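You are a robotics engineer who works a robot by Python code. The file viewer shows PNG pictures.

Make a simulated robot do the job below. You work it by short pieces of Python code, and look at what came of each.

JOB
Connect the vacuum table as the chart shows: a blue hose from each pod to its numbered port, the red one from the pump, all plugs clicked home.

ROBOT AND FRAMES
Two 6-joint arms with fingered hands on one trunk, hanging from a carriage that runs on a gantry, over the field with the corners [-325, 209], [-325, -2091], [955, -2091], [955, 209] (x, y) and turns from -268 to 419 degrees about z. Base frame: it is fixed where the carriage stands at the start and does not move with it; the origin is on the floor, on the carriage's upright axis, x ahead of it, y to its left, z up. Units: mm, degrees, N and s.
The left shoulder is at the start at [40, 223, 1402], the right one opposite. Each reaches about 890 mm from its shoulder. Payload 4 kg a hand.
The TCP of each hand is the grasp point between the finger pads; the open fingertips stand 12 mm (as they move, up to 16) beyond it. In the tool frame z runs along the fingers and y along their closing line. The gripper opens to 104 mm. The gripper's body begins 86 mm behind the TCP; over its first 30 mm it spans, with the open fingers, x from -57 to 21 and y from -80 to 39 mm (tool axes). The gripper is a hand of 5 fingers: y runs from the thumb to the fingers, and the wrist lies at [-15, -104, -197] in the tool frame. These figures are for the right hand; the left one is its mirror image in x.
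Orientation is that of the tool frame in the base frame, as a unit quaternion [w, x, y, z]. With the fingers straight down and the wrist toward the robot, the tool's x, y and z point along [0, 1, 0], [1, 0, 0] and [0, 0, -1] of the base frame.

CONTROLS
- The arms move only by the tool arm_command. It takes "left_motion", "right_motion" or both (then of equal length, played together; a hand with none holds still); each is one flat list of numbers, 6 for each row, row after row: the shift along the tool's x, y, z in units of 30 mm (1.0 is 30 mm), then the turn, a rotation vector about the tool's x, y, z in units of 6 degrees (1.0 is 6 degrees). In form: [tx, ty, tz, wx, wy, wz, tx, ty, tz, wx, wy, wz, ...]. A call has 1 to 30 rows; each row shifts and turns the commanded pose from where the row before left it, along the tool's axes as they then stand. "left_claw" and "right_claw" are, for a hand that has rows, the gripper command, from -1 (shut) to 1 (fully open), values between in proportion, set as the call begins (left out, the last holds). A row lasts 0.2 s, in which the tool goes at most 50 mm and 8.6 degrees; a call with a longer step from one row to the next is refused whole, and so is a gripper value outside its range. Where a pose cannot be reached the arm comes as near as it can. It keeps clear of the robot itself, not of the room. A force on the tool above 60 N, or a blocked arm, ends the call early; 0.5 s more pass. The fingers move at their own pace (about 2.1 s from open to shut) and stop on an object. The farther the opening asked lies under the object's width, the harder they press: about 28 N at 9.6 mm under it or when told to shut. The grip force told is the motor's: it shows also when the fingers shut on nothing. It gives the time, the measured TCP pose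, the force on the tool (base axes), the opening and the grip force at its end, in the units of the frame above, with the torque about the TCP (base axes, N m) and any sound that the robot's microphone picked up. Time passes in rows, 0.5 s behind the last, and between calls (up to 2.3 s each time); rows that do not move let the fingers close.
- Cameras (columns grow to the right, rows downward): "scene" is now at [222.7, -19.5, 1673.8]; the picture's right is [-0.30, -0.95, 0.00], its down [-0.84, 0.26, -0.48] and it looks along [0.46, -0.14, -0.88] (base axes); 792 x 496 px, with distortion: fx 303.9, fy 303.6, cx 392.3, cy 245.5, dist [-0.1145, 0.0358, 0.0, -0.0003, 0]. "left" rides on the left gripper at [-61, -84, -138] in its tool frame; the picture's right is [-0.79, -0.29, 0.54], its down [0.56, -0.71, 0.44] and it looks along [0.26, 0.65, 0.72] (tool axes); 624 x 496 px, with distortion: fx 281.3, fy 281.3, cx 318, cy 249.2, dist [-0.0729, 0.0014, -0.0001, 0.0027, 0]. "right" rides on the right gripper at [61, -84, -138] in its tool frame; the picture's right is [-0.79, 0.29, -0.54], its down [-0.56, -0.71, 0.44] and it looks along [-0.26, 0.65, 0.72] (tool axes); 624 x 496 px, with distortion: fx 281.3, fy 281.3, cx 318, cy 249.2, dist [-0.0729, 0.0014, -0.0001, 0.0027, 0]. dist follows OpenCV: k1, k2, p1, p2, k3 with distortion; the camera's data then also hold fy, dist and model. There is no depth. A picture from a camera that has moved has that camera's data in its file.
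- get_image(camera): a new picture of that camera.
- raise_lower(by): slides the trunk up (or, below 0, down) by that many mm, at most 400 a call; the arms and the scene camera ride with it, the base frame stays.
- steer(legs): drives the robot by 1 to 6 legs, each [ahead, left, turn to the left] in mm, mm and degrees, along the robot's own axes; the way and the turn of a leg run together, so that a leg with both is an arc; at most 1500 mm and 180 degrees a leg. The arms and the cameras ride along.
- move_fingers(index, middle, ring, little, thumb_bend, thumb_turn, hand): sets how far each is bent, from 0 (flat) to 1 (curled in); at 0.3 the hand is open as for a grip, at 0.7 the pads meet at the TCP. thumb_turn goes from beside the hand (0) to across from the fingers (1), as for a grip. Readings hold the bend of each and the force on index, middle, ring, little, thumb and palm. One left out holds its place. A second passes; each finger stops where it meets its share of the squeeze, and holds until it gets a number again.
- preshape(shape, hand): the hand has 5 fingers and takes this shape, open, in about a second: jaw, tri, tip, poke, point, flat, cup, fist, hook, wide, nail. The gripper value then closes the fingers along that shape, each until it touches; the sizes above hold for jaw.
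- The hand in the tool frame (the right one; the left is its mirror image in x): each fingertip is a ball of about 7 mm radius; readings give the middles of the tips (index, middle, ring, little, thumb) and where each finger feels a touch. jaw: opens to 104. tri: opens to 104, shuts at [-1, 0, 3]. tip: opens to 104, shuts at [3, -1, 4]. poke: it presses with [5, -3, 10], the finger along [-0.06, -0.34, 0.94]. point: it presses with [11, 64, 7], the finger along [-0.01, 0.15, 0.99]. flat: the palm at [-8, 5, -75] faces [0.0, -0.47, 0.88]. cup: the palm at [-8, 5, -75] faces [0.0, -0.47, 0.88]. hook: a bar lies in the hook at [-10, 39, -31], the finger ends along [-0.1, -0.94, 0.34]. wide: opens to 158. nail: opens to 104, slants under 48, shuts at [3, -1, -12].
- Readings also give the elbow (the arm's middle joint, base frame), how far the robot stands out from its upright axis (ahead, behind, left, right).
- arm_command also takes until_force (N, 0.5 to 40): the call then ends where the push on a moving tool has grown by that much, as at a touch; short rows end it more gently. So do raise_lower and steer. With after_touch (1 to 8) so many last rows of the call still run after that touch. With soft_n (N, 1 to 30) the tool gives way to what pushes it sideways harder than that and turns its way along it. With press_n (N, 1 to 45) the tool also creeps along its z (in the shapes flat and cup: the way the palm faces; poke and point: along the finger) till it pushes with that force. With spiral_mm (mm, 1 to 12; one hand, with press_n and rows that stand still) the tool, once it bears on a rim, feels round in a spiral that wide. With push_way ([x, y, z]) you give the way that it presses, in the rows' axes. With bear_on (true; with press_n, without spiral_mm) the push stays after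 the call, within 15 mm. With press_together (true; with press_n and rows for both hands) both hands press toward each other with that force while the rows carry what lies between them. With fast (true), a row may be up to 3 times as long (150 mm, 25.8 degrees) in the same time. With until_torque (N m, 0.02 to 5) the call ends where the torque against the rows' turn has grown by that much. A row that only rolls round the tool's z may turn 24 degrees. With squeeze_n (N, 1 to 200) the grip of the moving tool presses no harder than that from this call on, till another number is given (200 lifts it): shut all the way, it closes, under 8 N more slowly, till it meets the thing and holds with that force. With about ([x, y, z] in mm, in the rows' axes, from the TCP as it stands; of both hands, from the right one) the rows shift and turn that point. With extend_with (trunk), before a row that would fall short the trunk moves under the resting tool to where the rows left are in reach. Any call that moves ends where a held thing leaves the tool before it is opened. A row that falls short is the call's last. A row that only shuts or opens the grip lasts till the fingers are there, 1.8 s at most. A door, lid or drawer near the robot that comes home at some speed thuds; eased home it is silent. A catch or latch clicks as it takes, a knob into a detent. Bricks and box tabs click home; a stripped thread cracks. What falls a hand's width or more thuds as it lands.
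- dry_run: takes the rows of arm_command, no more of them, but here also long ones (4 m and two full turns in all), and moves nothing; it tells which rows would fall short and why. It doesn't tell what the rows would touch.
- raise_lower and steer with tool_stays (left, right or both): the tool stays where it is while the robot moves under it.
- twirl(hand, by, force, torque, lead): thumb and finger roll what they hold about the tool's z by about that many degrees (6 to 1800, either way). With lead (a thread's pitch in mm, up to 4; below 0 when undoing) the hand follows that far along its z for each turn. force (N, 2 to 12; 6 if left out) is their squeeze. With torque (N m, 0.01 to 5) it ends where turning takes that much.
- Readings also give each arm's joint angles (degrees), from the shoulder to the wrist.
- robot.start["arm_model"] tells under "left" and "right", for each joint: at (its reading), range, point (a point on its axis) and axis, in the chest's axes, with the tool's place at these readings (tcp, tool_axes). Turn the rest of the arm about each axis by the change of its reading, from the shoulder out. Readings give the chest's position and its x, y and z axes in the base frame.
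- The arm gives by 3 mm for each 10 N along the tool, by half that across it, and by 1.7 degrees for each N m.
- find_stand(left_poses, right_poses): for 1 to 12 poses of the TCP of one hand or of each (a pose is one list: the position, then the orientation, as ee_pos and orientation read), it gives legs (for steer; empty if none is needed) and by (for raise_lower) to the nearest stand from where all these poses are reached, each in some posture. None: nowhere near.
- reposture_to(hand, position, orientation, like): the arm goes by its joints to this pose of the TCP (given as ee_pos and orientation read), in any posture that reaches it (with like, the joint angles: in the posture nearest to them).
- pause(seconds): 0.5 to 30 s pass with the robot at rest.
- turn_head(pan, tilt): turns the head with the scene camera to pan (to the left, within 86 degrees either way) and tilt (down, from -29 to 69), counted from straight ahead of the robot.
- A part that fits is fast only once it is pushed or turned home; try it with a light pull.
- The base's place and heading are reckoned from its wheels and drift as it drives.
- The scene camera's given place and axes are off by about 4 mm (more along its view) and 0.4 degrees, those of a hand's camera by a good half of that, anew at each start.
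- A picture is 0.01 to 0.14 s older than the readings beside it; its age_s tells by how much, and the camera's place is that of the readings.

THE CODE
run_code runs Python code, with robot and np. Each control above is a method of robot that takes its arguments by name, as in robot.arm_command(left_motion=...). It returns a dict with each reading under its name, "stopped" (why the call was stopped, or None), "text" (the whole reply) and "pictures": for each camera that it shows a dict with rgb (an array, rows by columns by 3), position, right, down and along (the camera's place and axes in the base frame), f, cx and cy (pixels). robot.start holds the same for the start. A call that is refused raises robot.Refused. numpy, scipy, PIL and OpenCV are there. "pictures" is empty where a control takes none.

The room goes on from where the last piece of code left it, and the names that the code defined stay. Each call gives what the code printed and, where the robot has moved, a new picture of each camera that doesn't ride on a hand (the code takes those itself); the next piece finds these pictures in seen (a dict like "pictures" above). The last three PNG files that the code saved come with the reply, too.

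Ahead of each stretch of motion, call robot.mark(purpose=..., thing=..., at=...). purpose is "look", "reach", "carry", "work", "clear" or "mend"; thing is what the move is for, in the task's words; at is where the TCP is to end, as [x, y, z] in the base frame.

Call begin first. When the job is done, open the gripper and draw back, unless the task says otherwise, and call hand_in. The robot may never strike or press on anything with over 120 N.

Request:
begin()

```text
The code runs in /workdir/runs/start0.
time_s: 0.0
left_ee_pos: [539.9, 308.8, 1081.6]
left_orientation: [0.0, 0.707, 0.708, 0.0]
left_contact_force: [1.0, 0.4, 0.6]
left_moment: [-0.03, 0.01, 0.0]
left_gripper_width: 103.7
left_grasp_force: 0.0
left_shape: jaw
left_bend: [0.3, 0.3, 0.3, 0.3, 0.3, 0.98]
left_finger forces: [0.0, 0.1, 0.0, 0.0, 0.0, 0.0]
left_fingertips: [[-10.9, 57.9, 3.0], [10.5, 59.5, 4.4], [30.7, 58.8, 0.7], [55.9, 55.1, -17.9], [-0.5, -58.3, 2.4]]
left_joint angles: [19.8, 8.6, 0.0, 112.3, 8.2, -94.9, 3.4]
left_elbow: [186.7, 272.7, 1087.0]
right_ee_pos: [584.4, -212.5, 1028.4]
right_orientation: [0.0, 0.707, 0.707, 0.0]
right_contact_force: [0.4, -0.6, 0.1]
right_moment: [0.03, 0.01, -0.04]
right_gripper_width: 103.6
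right_grasp_force: 0.0
right_shape: jaw
right_bend: [0.3, 0.3, 0.3, 0.3, 0.3, 0.98]
right_finger forces: [0.0, 0.0, 0.1, 0.0, 0.0, 0.0]
right_fingertips: [[11.7, 58.4, 3.2], [-10.2, 58.6, 3.7], [-31.0, 58.3, 0.2], [-55.3, 54.6, -17.4], [0.5, -58.7, 1.3]]
right_joint angles: [22.5, -9.9, 0.0, 97.1, -9.7, -82.5, -1.2]
right_elbow: [198.1, -166.0, 1100.7]
trunk travel left (down, up): [-575.0, 225.0]
robot x, y, heading: [0.3, 3.2, 0.3]
stands out: [661.0, 94.0, 371.0, 287.0]
chest position: [0.1, 0.3, 1401.6]
chest axes: [[1.0, 0.0, 0.0], [0.0, 1.0, 0.0], [0.0, 0.0, 1.0]]
head pan, tilt: [-17.3, 61.4]
at 0 s; pictures: scene
```

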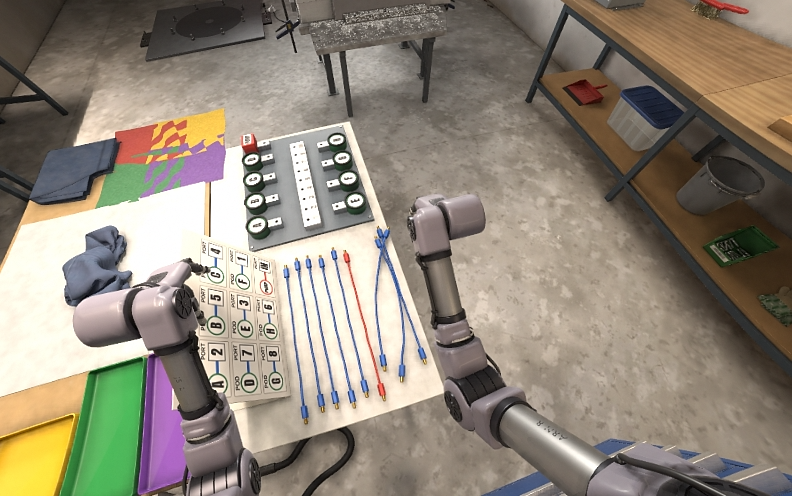

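```python
import numpy as np, cv2, json
from PIL import Image
s=robot.start
for k,v in s.items():
    if k not in('pictures','text'): print(k, v)
p=s['pictures']['scene']
print({k:v for k,v in p.items() if k!='rgb'})
im=Image.fromarray(p['rgb'])
im.crop((170,110,450,440)).resize((1120,1320),Image.LANCZOS).save('a.png')
for c in ['left','right']:
    r=robot.get_image(camera=c)
    print(r.keys())
    Image.fromarray(r['pictures'][c]['rgb']).save(c+'.png')
    print({k:v for k,v in r['pictures'][c].items() if k!='rgb'})
```

```text
stopped None
time_s 0.0
left_ee_pos [539.9, 308.8, 1081.6]
left_orientation [0.0, 0.707, 0.708, 0.0]
left_contact_force [1.0, 0.4, 0.6]
left_moment [-0.03, 0.01, 0.0]
left_gripper_width 103.7
left_grasp_force 0.0
left_shape jaw
left_bend [0.3, 0.3, 0.3, 0.3, 0.3, 0.98]
left_finger forces [0.0, 0.1, 0.0, 0.0, 0.0, 0.0]
left_fingertips [[-10.9, 57.9, 3.0], [10.5, 59.5, 4.4], [30.7, 58.8, 0.7], [55.9, 55.1, -17.9], [-0.5, -58.3, 2.4]]
left_joint angles [19.8, 8.6, 0.0, 112.3, 8.2, -94.9, 3.4]
left_elbow [186.7, 272.7, 1087.0]
right_ee_pos [584.4, -212.5, 1028.4]
right_orientation [0.0, 0.707, 0.707, 0.0]
right_contact_force [0.4, -0.6, 0.1]
right_moment [0.03, 0.01, -0.04]
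right_gripper_width 103.6
right_grasp_force 0.0
right_shape jaw
right_bend [0.3, 0.3, 0.3, 0.3, 0.3, 0.98]
right_finger forces [0.0, 0.0, 0.1, 0.0, 0.0, 0.0]
right_fingertips [[11.7, 58.4, 3.2], [-10.2, 58.6, 3.7], [-31.0, 58.3, 0.2], [-55.3, 54.6, -17.4], [0.5, -58.7, 1.3]]
right_joint angles [22.5, -9.9, 0.0, 97.1, -9.7, -82.5, -1.2]
right_elbow [198.1, -166.0, 1100.7]
trunk travel left (down, up) [-575.0, 225.0]
robot x, y, heading [0.3, 3.2, 0.3]
stands out [661.0, 94.0, 371.0, 287.0]
chest position [0.1, 0.3, 1401.6]
chest axes [[1.0, 0.0, 0.0], [0.0, 1.0, 0.0], [0.0, 0.0, 1.0]]
head pan, tilt [-17.3, 61.4]
arm_model {'left': {'at': [19.81, 8.63, 0.0, 112.35, 8.22, -94.9, 3.35], 'range': [[-66.0, 170.0], [-23.0, 147.0], [0.0, 0.0], [2.0, 144.0], [-164.0, 164.0], [-115.0, 115.0], [-172.0, 172.0]], 'point': [[40.0, 152.4, 0.0], [40.0, 223.0, 0.0], [74.6, 238.5, -96.0], [183.8, 274.6, -309.8], [277.4, 273.2, -266.0], [436.2, 323.7, -123.7], [469.3, 323.7, -167.7]], 'axis': [[0.0, -1.0, 0.0], [0.9409, 0.0, 0.3388], [0.0, 0.0, 0.0], [0.0508, -0.9887, -0.1412], [-0.7428, 0.057, -0.6671], [-0.0452, -0.9984, -0.0351], [-0.6021, -0.0008, 0.7984]], 'slides': [False, False, False, False, False, False, False], 'tcp': [540.8, 308.8, -320.9], 'tool_axes': [[-0.0015, 1.0, -0.0001], [1.0, 0.0015, 0.0004], [0.0004, -0.0001, -1.0]]}, 'right': {'at': [22.5, -9.94, 0.0, 97.11, -9.72, -82.51, -1.2], 'range': [[-66.0, 170.0], [-23.0, 147.0], [0.0, 0.0], [2.0, 144.0], [-164.0, 164.0], [-115.0, 115.0], [-172.0, 172.0]], 'point': [[40.0, -152.3, 0.0], [40.0, -223.0, 0.0], [78.9, -205.2, -93.9], [197.7, -163.6, -301.6], [298.5, -160.5, -278.8], [480.1, -227.6, -176.1], [513.2, -227.6, -220.1]], 'axis': [[0.0, -1.0, 0.0], [-0.9239, 0.0, -0.3827], [0.0, 0.0, 0.0], [0.0661, -0.985, -0.1595], [0.8701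, -0.0214, 0.4925], [-0.0173, -0.9998, -0.0128], [0.6018, -0.0002, -0.7986]], 'slides': [False, False, False, False, False, False, False], 'tcp': [584.6, -212.6, -373.4], 'tool_axes': [[0.0006, 1.0, 0.0002], [1.0, -0.0006, 0.0], [0.0, 0.0002, -1.0]]}}
{'position': array([ 222.7,  -19.5, 1673.8]), 'right': array([-0.2967, -0.955 ,  0.    ]), 'down': array([-0.8384,  0.2605, -0.4787]), 'along': array([ 0.4571, -0.142 , -0.878 ]), 'f': 303.9, 'cx': 392.3, 'cy': 245.5, 'fy': 303.6, 'dist': array([-0.1145,  0.0358,  0.    , -0.0003,  0.    ]), 'model': 'radial', 'age_s': 0.035}
dict_keys(['stopped', 'text', 'taken', 'pictures'])
{'position': array([ 456.8,  246.4, 1218.6]), 'right': array([-0.2866, -0.7897, -0.5425]), 'down': array([-0.7064,  0.5567, -0.4372]), 'along': array([ 0.6472,  0.2578, -0.7174]), 'f': 281.3, 'cx': 318.0, 'cy': 249.2, 'fy': 281.3, 'dist': array([-0.0729,  0.0014, -0.0001,  0.0027,  0.    ]), 'model': 'radial', 'age_s': 0.041}
dict_keys(['stopped', 'text', 'taken', 'pictures'])
{'position': array([ 501.5, -151.4, 1165.3]), 'right': array([ 0.2877, -0.7893,  0.5423]), 'down': array([-0.7057, -0.5575, -0.4371]), 'along': array([ 0.6475, -0.257 , -0.7174]), 'f': 281.3, 'cx': 318.0, 'cy': 249.2, 'fy': 281.3, 'dist': array([-0.0729,  0.0014, -0.0001,  0.0027,  0.    ]), 'model': 'radial', 'age_s': 0.032}
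at 0 s; pictures: a.png, left.png, right.png
```

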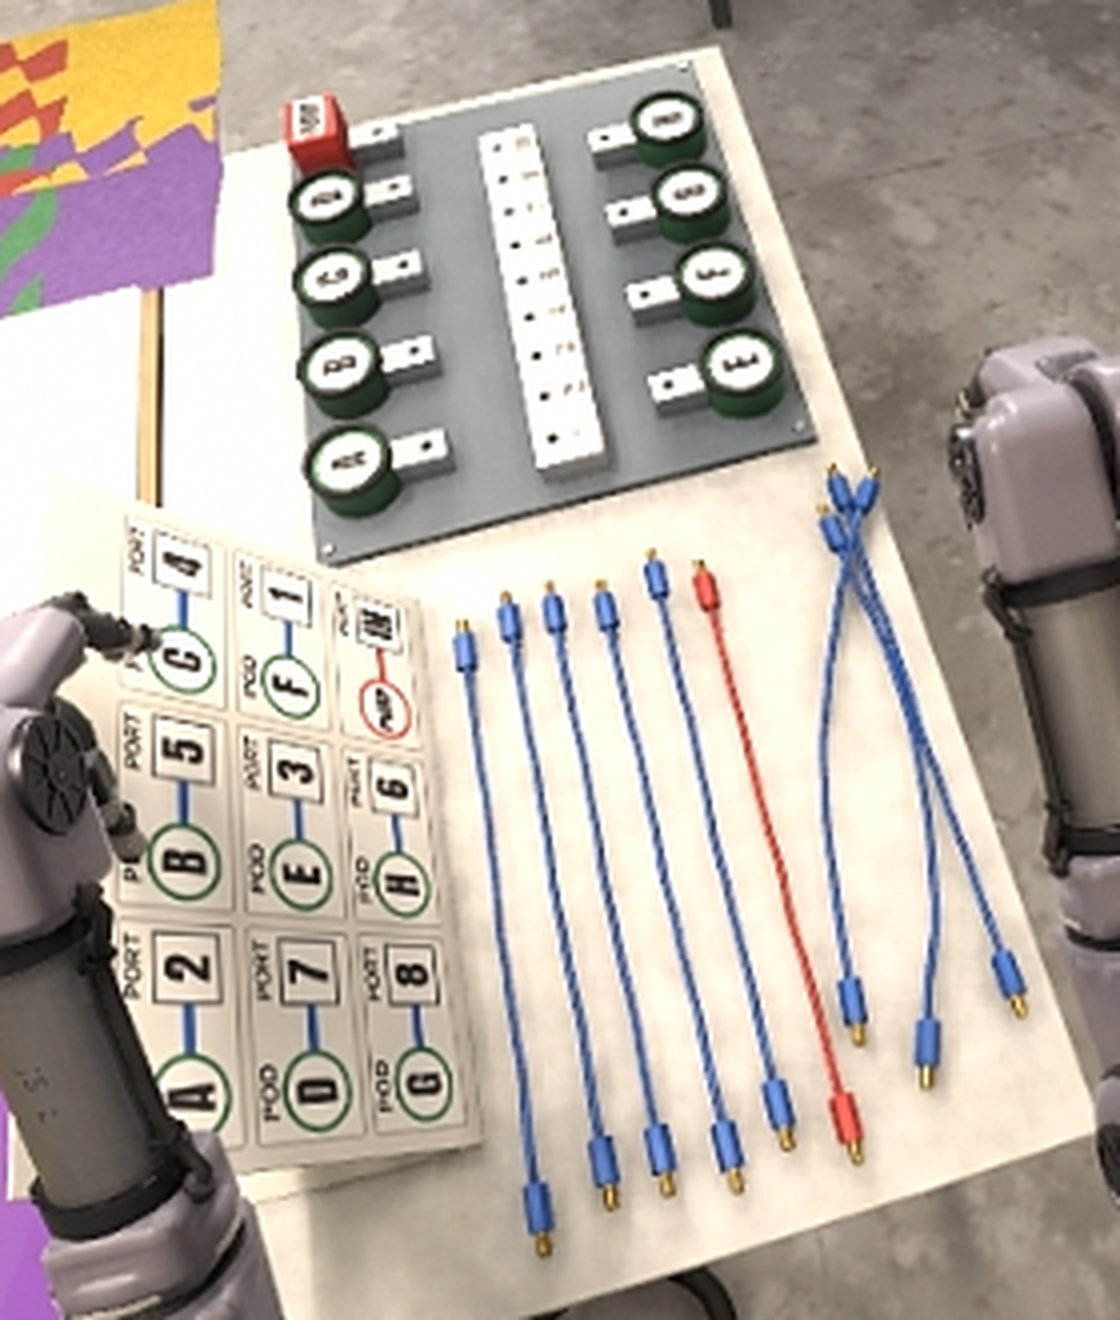

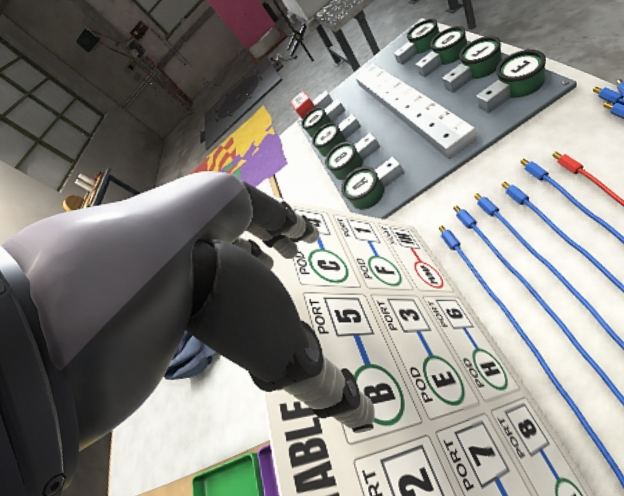

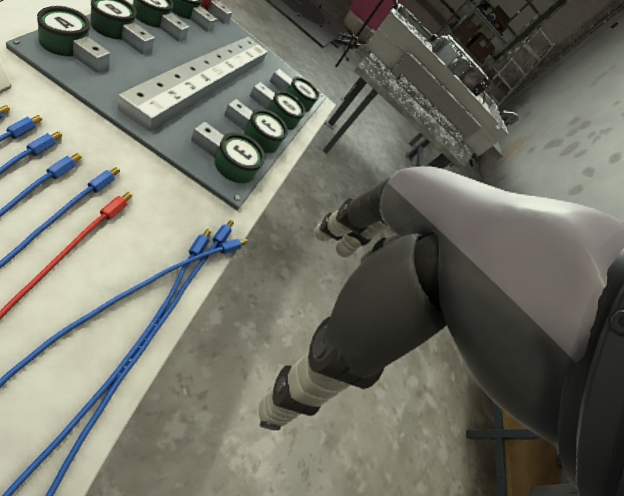

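```python
from scipy.spatial.transform import Rotation as Rot
np.set_printoptions(precision=2,suppress=True,linewidth=160)
def Kd(p): return np.array([[p['f'],0,p['cx']],[0,p['fy'],p['cy']],[0,0,1.]]),np.array(p['dist'],float)
def Rc(p):
    R=np.array([p['right'],p['down'],p['along']],float).T
    u,_,vt=np.linalg.svd(R); return u@vt
def ray(p,uv):
    K,d=Kd(p)
    n=cv2.undistortPointsIter(np.array([[uv]],float),K,d,None,None,(3,100,1e-9))[0,0]
    v=Rc(p)@np.array([n[0],n[1],1]); return np.array(p['position'],float),v/np.linalg.norm(v)
def onz(p,uv,z):
    o,v=ray(p,uv); return o+v*(z-o[2])/v[2]
def proj(p,P):
    K,d=Kd(p); P=np.atleast_2d(np.array(P,float))
    c=(P-p['position'])@Rc(p)
    return cv2.projectPoints(c,np.zeros(3),np.zeros(3),K,d)[0][:,0]
def tri(obs):
    A=np.zeros((3,3));b=np.zeros(3);rs=[]
    for p,uv in obs:
        o,v=ray(p,uv);M=np.eye(3)-np.outer(v,v);A+=M;b+=M@o;rs.append((o,M))
    X=np.linalg.solve(A,b); return X,[round(float(np.linalg.norm(M@(X-o))),2) for o,M in rs]
def pic(c): return robot.get_image(camera=c)['pictures'][c]
def crop(p,box,k,name,grid=True,marks=None):
    x0,y0,x1,y1=[int(a) for a in box]
    im=np.array(Image.fromarray(p['rgb']).crop((x0,y0,x1,y1)).resize(((x1-x0)*k,(y1-y0)*k),Image.BICUBIC)).copy()
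    if grid:
        st=10 if k>=6 else 20
        for x in range((x0//st+1)*st,x1,st):
            X=int((x-x0+.5)*k); cv2.line(im,(X,0),(X,8),(255,0,255),1); cv2.putText(im,str(x),(X-12,20),0,0.38,(255,0,255),1)
        for y in range((y0//st+1)*st,y1,st):
            Y=int((y-y0+.5)*k); cv2.line(im,(0,Y),(8,Y),(255,0,255),1); cv2.putText(im,str(y),(10,Y+4),0,0.38,(255,0,255),1)
    if marks is not None:
        for u,v in marks:
            cv2.drawMarker(im,(int((u-x0+.5)*k),int((v-y0+.5)*k)),(255,0,255),cv2.MARKER_CROSS,9,1)
    Image.fromarray(im).save(name)
def ortho(p,x0,x1,y0,y1,z,res,name=None,step=20):
    # top view: picture up = +x, picture left = +y
    xs=np.arange(x1,x0,-1/res); ys=np.arange(y1,y0,-1/res)
    X,Y=np.meshgrid(xs,ys,indexing='ij')
    P=np.stack([X,Y,np.full_like(X,z)],-1).reshape(-1,3)
    c=(P-p['position'])@Rc(p); a=c[:,0]/c[:,2]; b=c[:,1]/c[:,2]; r2=a*a+b*b
    k1,k2,p1,p2,k3=p['dist']; f=1+k1*r2+k2*r2**2+k3*r2**3
    u=(a*f+2*p1*a*b+p2*(r2+2*a*a))*p['f']+p['cx']; v=(b*f+p1*(r2+2*b*b)+2*p2*a*b)*p['fy']+p['cy']
    bad=(c[:,2]<=0)|(r2>3.5); u[bad]=-9; v[bad]=-9
    im=cv2.remap(p['rgb'],u.reshape(X.shape).astype('f4'),v.reshape(X.shape).astype('f4'),cv2.INTER_CUBIC)
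    if name:
        o=im.copy()
        for x in range(int(np.ceil(x0/step)*step),int(x1),step):
            r=int((x1-x)*res); cv2.line(o,(0,r),(8,r),(255,0,255),1); cv2.putText(o,str(x),(10,r+4),0,0.38,(255,0,255),1)
        for y in range(int(np.ceil(y0/step)*step),int(y1),step):
            r=int((y1-y)*res); cv2.line(o,(r,0),(r,8),(255,0,255),1); cv2.putText(o,str(y),(r-12,20),0,0.38,(255,0,255),1)
        Image.fromarray(o).save(name)
    return im
S0=pic('scene');L0=pic('left');R0=pic('right')
crop(S0,(230,115,390,260),8,'a.png')
crop(L0,(280,5,624,260),4,'b.png')
crop(R0,(0,0,340,270),4,'c.png')
```

```text
at 0 s; pictures: a.png, b.png, c.png
```

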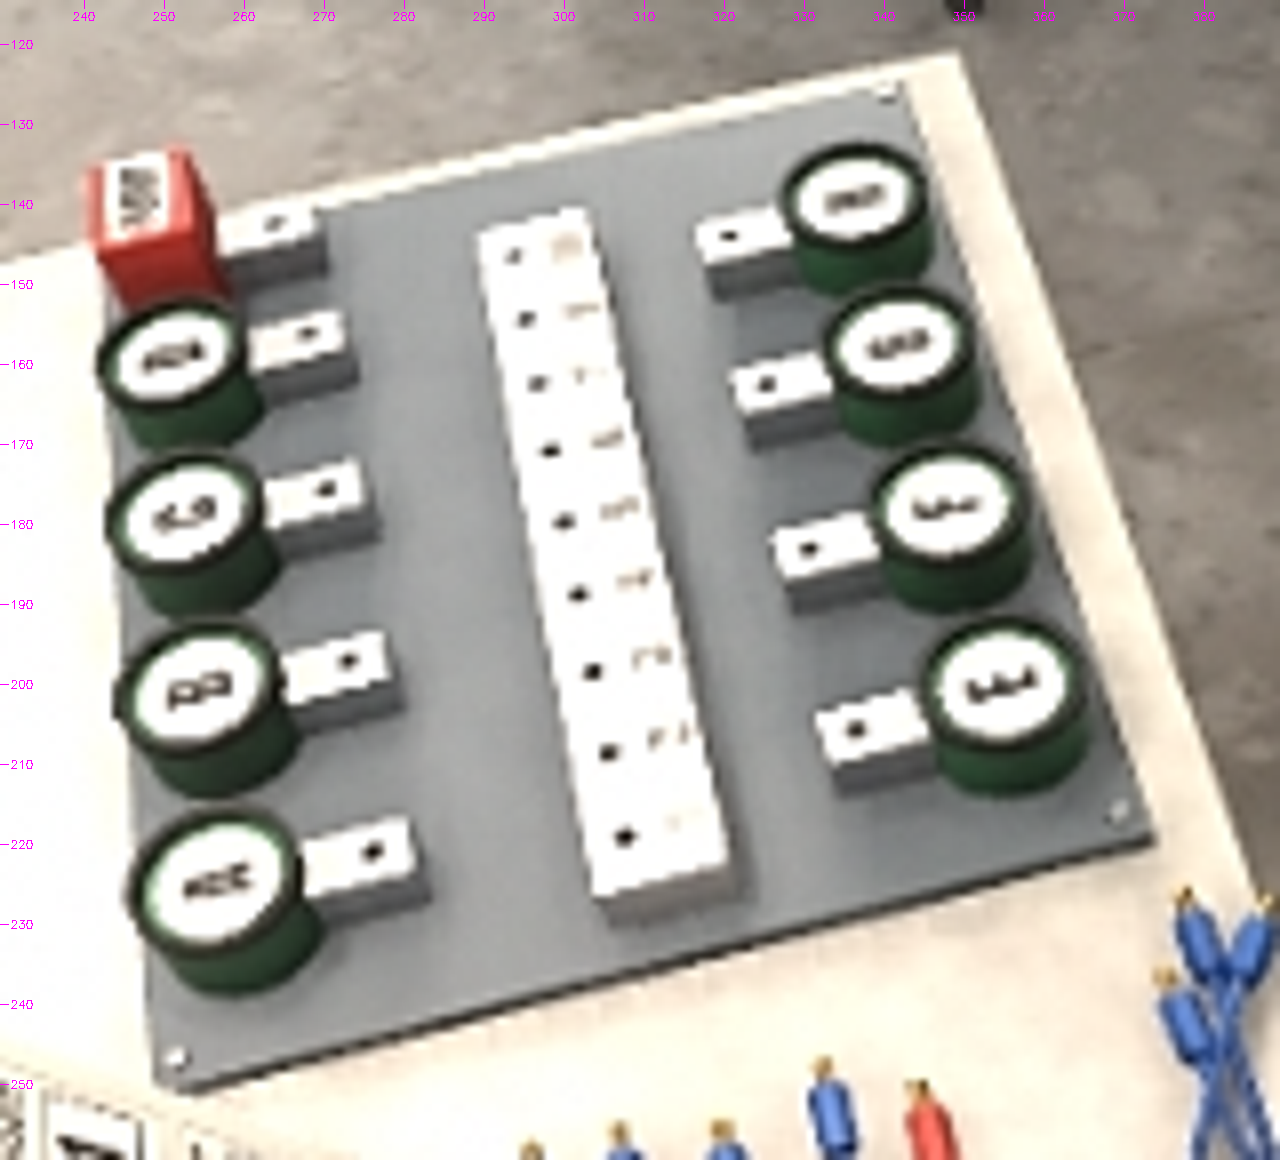

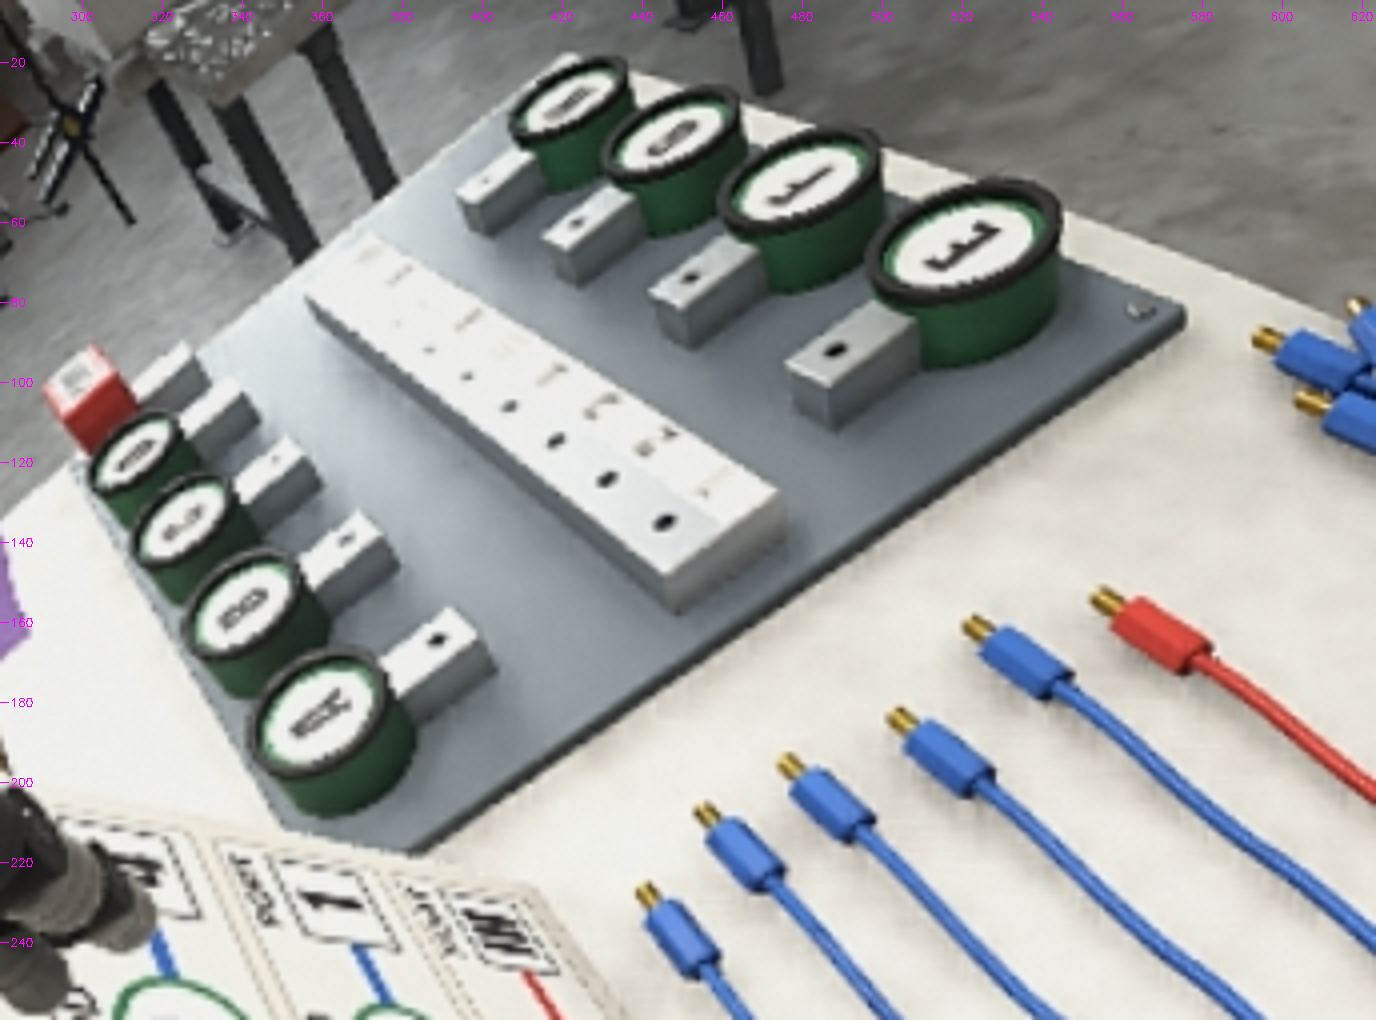

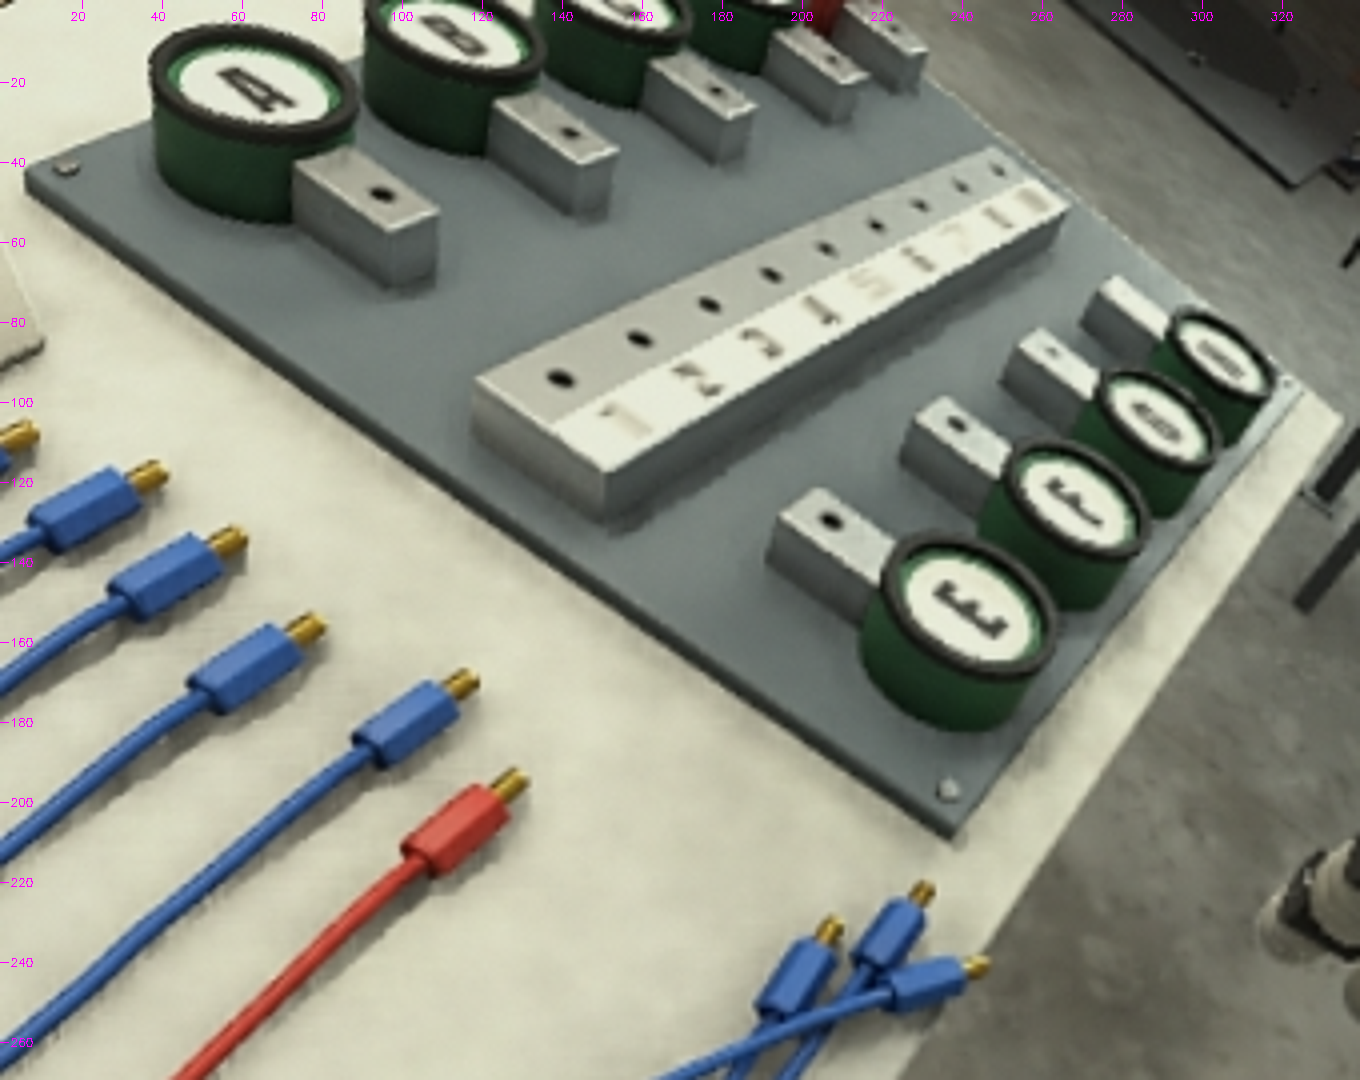

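```python
def dark(p,uv,r=3):
    g=p['rgb'].astype(float).mean(2); u,v=int(round(uv[0])),int(round(uv[1]))
    for _ in range(2):
        w=g[v-r:v+r+1,u-r:u+r+1]; bg=np.percentile(w,65); a=np.clip(bg-w-0.2*(bg-w.min()),0,None)
        yy,xx=np.mgrid[v-r:v+r+1,u-r:u+r+1]; c=np.array([(a*xx).sum(),(a*yy).sum()])/a.sum(); u,v=int(round(c[0])),int(round(c[1]))
    return c
def fs(x,y): return (230+x/8-.5,115+y/8-.5)
def fl(x,y): return (280+x/4-.5,5+y/4-.5)
def fr(x,y): return (x/4-.5,y/4-.5)
ob={'A':[fs(373,851),fl(437,639),fr(381,193)],
'B':[fs(349,660),fl(347,539),fr(569,132)],
'C':[fs(326,489),None,fr(716,91)],
'D':[fs(308,333),None,fr(833,60)],
'P':[fs(276,223),None,fr(895,29)],
'E':[fs(856,729),fl(836,349),fr(831,520)],
'F':[fs(809,548),fl(690,277),fr(957,424)],
'G':[fs(767,384),fl(576,222),fr(1051,352)],
'H':[fs(729,236),fl(486,180),None],
'1':[fs(625,836),fl(664,523),fr(562,378)],
'2':[fs(608,752),fl(607,479),fr(640,339)],
'3':[fs(593,671),fl(556,441),fr(709,304)],
'4':[fs(578,594),fl(510,406),fr(771,274)],
'5':[fs(564,521),fl(468,376),fr(826,249)],
'6':[fs(551,450),fl(429,350),fr(876,225)],
'7':[fs(538,383),None,fr(921,205)],
'8':[fs(526,318),None,fr(961,186)],
'IN':[fs(514,256),None,fr(999,170)]}
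H0={};OB0={}
for k,o in ob.items():
    oo=[(p,dark(p,uv,2)) for p,uv in zip((S0,L0,R0),o) if uv is not None]
    OB0[k]=oo
    X,e=tri(oo);H0[k]=X;print(k,X,e)
for n,a,b in [('p1',fl(704,812),fr(30,433)),('p2',fl(704,810),fr(160,472)),('p3',fl(787,762),fr(238,538)),('p4',fl(896,716),fr(318,624)),('p5',fl(970,624),fr(471,680)),('red',fl(1099,597),fr(519,778))]:
    print(n,tri([(L0,a),(R0,b)]))
print(tri([(L0,fl(1140,309)),(R0,fr(949,789)),(S0,fs(1119,810))]))
```

```text
A [862.87 187.37 842.67] [3.59, 3.28, 0.87]
B [966.87 187.34 843.06] [3.83, 3.87, 1.04]
C [1065.1   184.23  844.92] [1.55, 1.55]
D [1173.96  183.78  849.73] [0.68, 0.68]
P [1251.22  194.52  845.01] [0.57, 0.57]
E [861.51 -19.15 843.99] [3.87, 3.4, 0.81]
F [964.49 -19.1  844.69] [4.28, 4.07, 1.03]
G [1069.81  -18.85  844.87] [2.46, 3.32, 0.94]
H [1176.08  -20.65  837.11] [0.49, 0.49]
1 [837.09  83.83 843.51] [3.94, 3.33, 1.07]
2 [882.03  83.93 843.41] [3.73, 3.36, 0.96]
3 [926.4   83.89 843.73] [3.66, 3.51, 0.94]
4 [970.64  83.7  844.15] [3.63, 3.72, 0.76]
5 [1015.03   83.91  844.15] [4.03, 4.36, 0.83]
6 [1060.1    84.01  843.83] [4.0, 4.28, 0.86]
7 [1097.28   81.56  846.58] [1.11, 1.11]
8 [1140.11   80.82  847.46] [1.04, 1.04]
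IN [1185.28   81.07  846.94] [1.05, 1.05]
p1 (array([698.93, 157.83, 842.63]), [6.28, 6.28])
p2 (array([728.56, 149.05, 809.62]), [0.52, 0.52])
p3 (array([725.26, 113.86, 809.96]), [0.78, 0.78])
p4 (array([715.57,  73.79, 809.89]), [0.53, 0.53])
p5 (array([731.29,  28.97, 809.93]), [0.83, 0.83])
red (array([709.21,  -6.73, 810.84]), [0.33, 0.33])
(array([ 805.21, -117.15,  817.85]), [2.37, 0.9, 3.25])
at 0 s; pictures: none, as the robot has not moved
```

```python
ortho(S0,220,800,-200,260,810,2.2,'a.png')
ortho(R0,560,780,-170,200,810,4,'b.png')
ortho(L0,560,780,-170,220,810,4,'c.png')
```

```text
at 0 s; pictures: a.png, b.png, c.png
```

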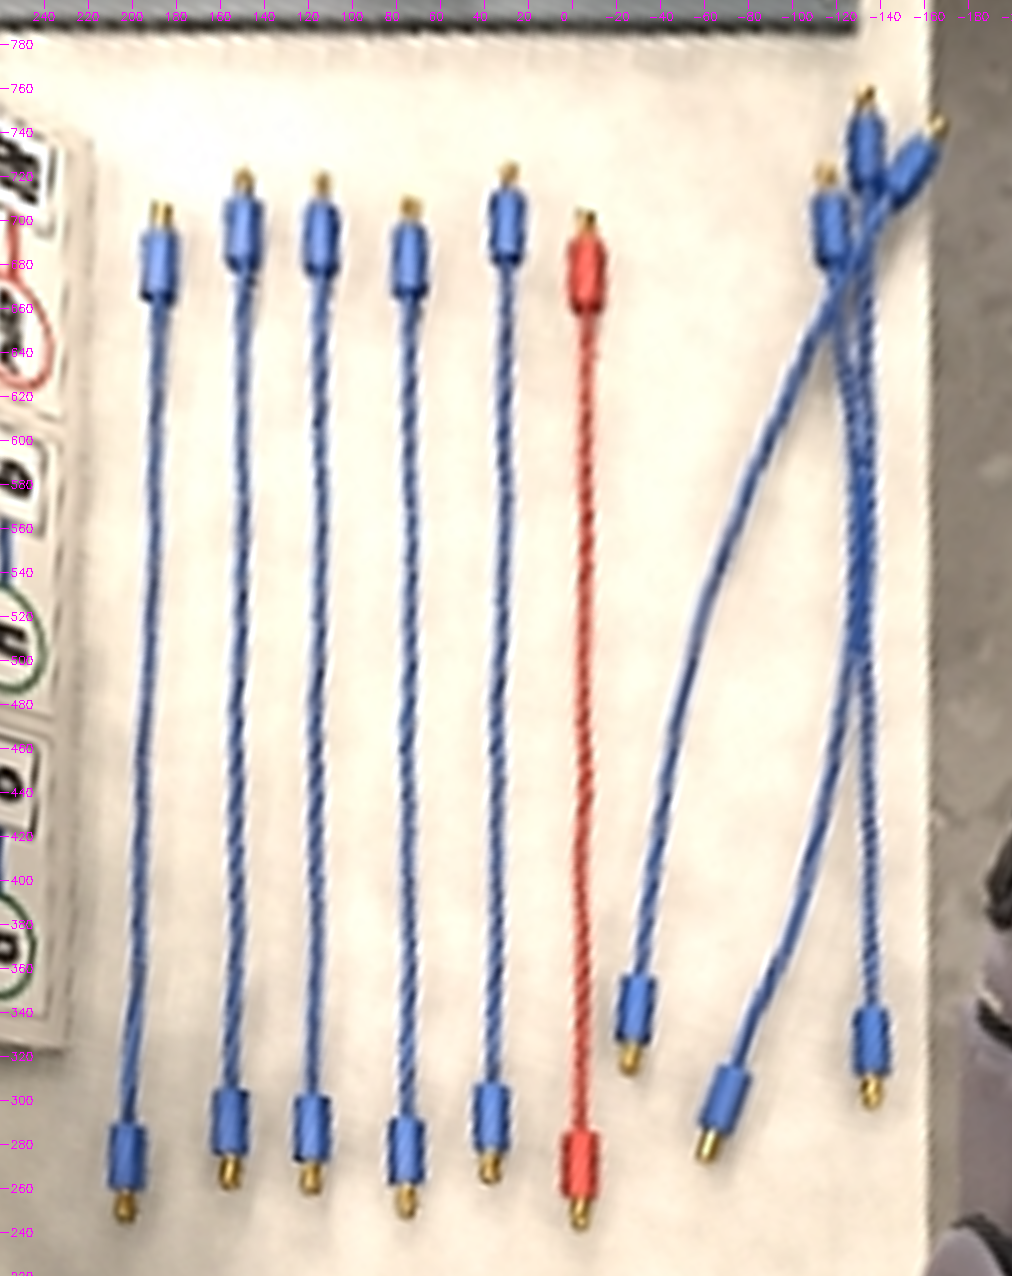

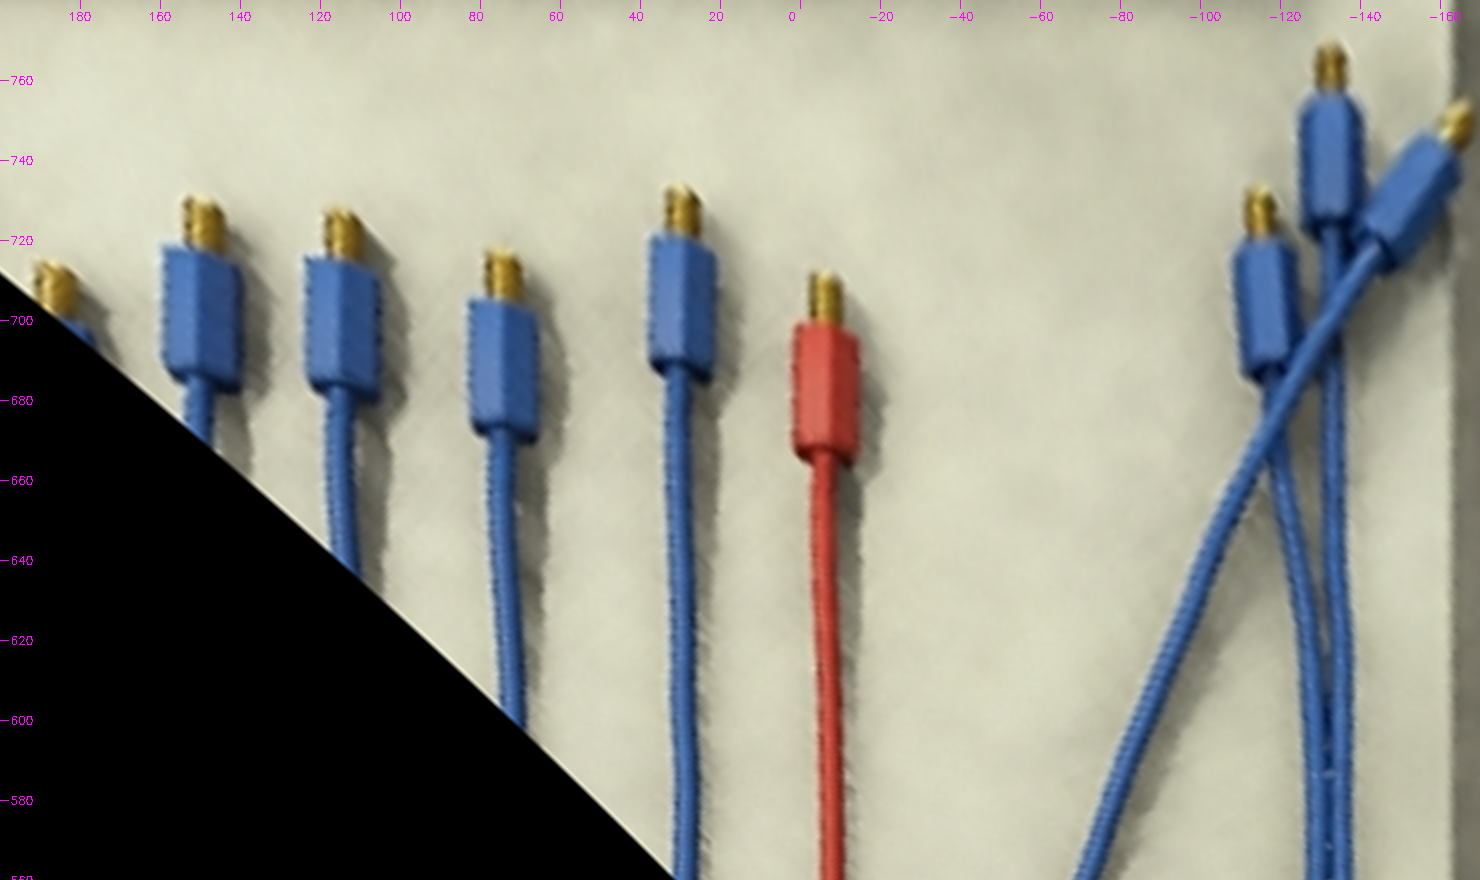

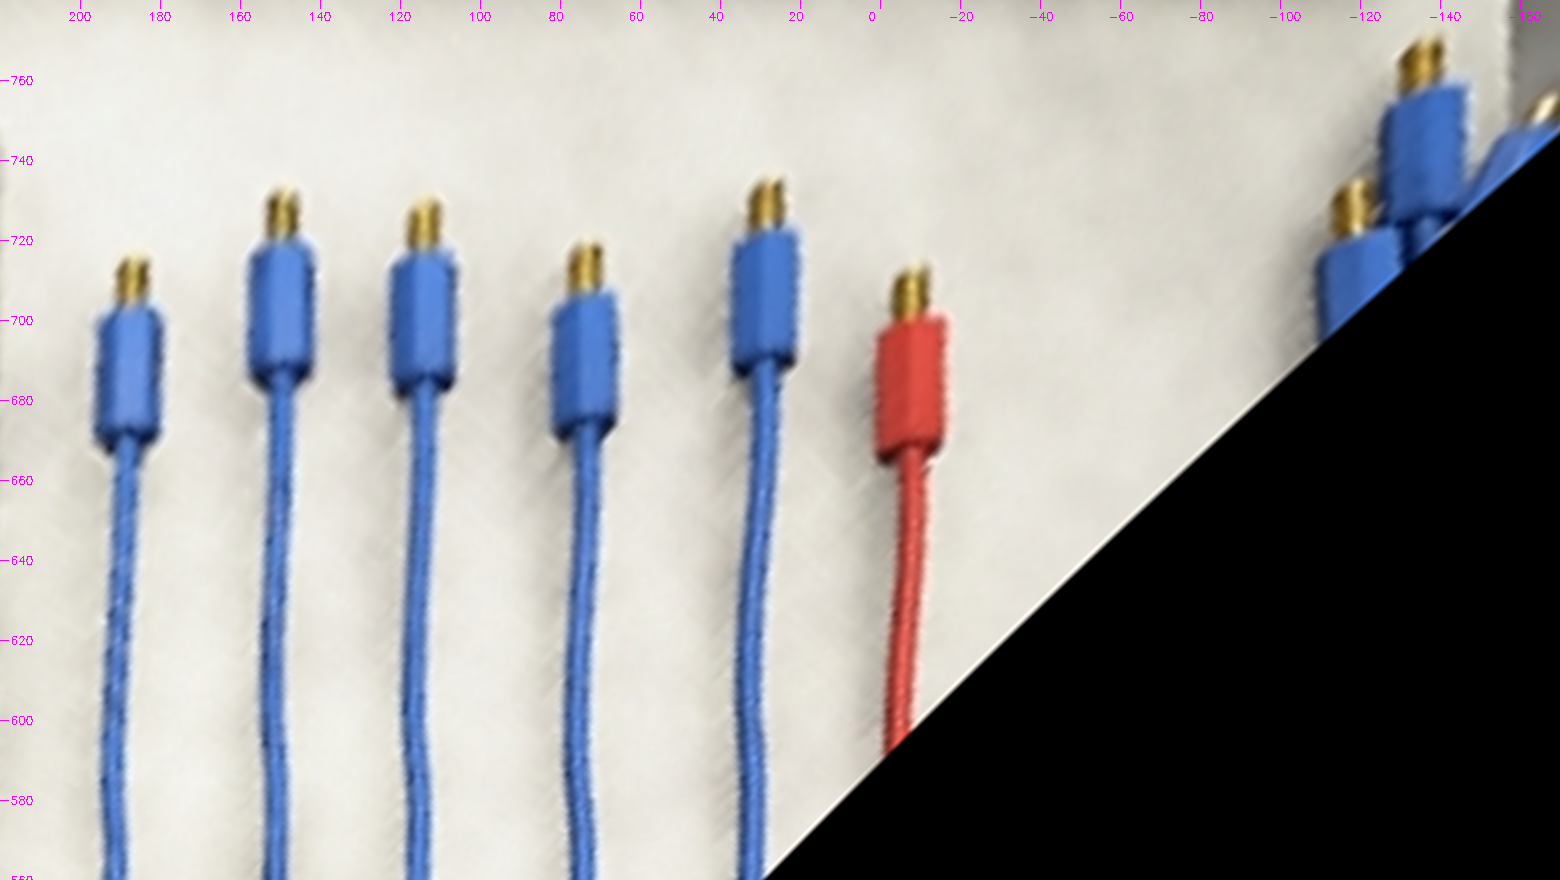

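```python
print('podA',tri([(S0,fs(216,882)),(L0,fl(322,713)),(R0,fr(254,87))]), tri([(L0,fl(322,713)),(R0,fr(254,87))]))
print('podE',tri([(S0,fs(1002,686)),(L0,fl(964,245)),(R0,fr(970,610))]), tri([(L0,fl(964,245)),(R0,fr(970,610))]))
print('podF',tri([(L0,fl(801,185)),(R0,fr(1075,502))]))
print('man corner',tri([(L0,fl(667,574)),(R0,fr(473,379))]),tri([(L0,fl(778,492)),(R0,fr(607,474))]),tri([(L0,fl(679,612)),(R0,fr(474,437))]))
print('blockA',tri([(L0,fl(479,636)),(R0,fr(392,232))]),tri([(L0,fl(452,607)),(R0,fr(438,212))]))
print('plate corner',tri([(L0,fl(1184,306)),(R0,fr(951,824))]))
print('pump',tri([(L0,fl(92,346)),(S0,fs(184,149))]),tri([(L0,fl(45,388)),(S0,fs(85,170))]),tri([(L0,fl(113,372)),(S0,fs(201,224))]))
crop(S0,(150,210,310,430),6,'a.png')
crop(L0,(250,180,624,496),3,'b.png')
ortho(S0,770,1330,-160,320,860,2.2,'c.png')
```

```text
podA (array([862.06, 250.  , 850.11]), [3.25, 2.76, 1.19]) (array([864.73, 250.34, 849.81]), [1.18, 1.18])
podE (array([859.46, -82.55, 851.78]), [4.28, 3.88, 0.66]) (array([863.06, -82.55, 851.34]), [1.51, 1.51])
podF (array([967.63, -81.95, 850.85]), [1.36, 1.36])
man corner (array([814.71, 100.42, 842.54]), [1.29, 1.29]) (array([817.09,  45.5 , 841.11]), [1.69, 1.69]) (array([816.34,  99.64, 816.37]), [1.55, 1.55])
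blockA (array([854.86, 172.89, 839.61]), [1.1, 1.1]) (array([878.8 , 173.22, 841.27]), [1.97, 1.97])
plate corner (array([ 793.8 , -125.74,  818.2 ]), [1.41, 1.41])
pump (array([1277.99,  229.17,  882.6 ]), [4.59, 4.59]) (array([1272.62,  274.15,  886.04]), [1.92, 1.92]) (array([1226.71,  227.09,  879.3 ]), [6.7, 6.7])
at 0 s; pictures: a.png, b.png, c.png
```

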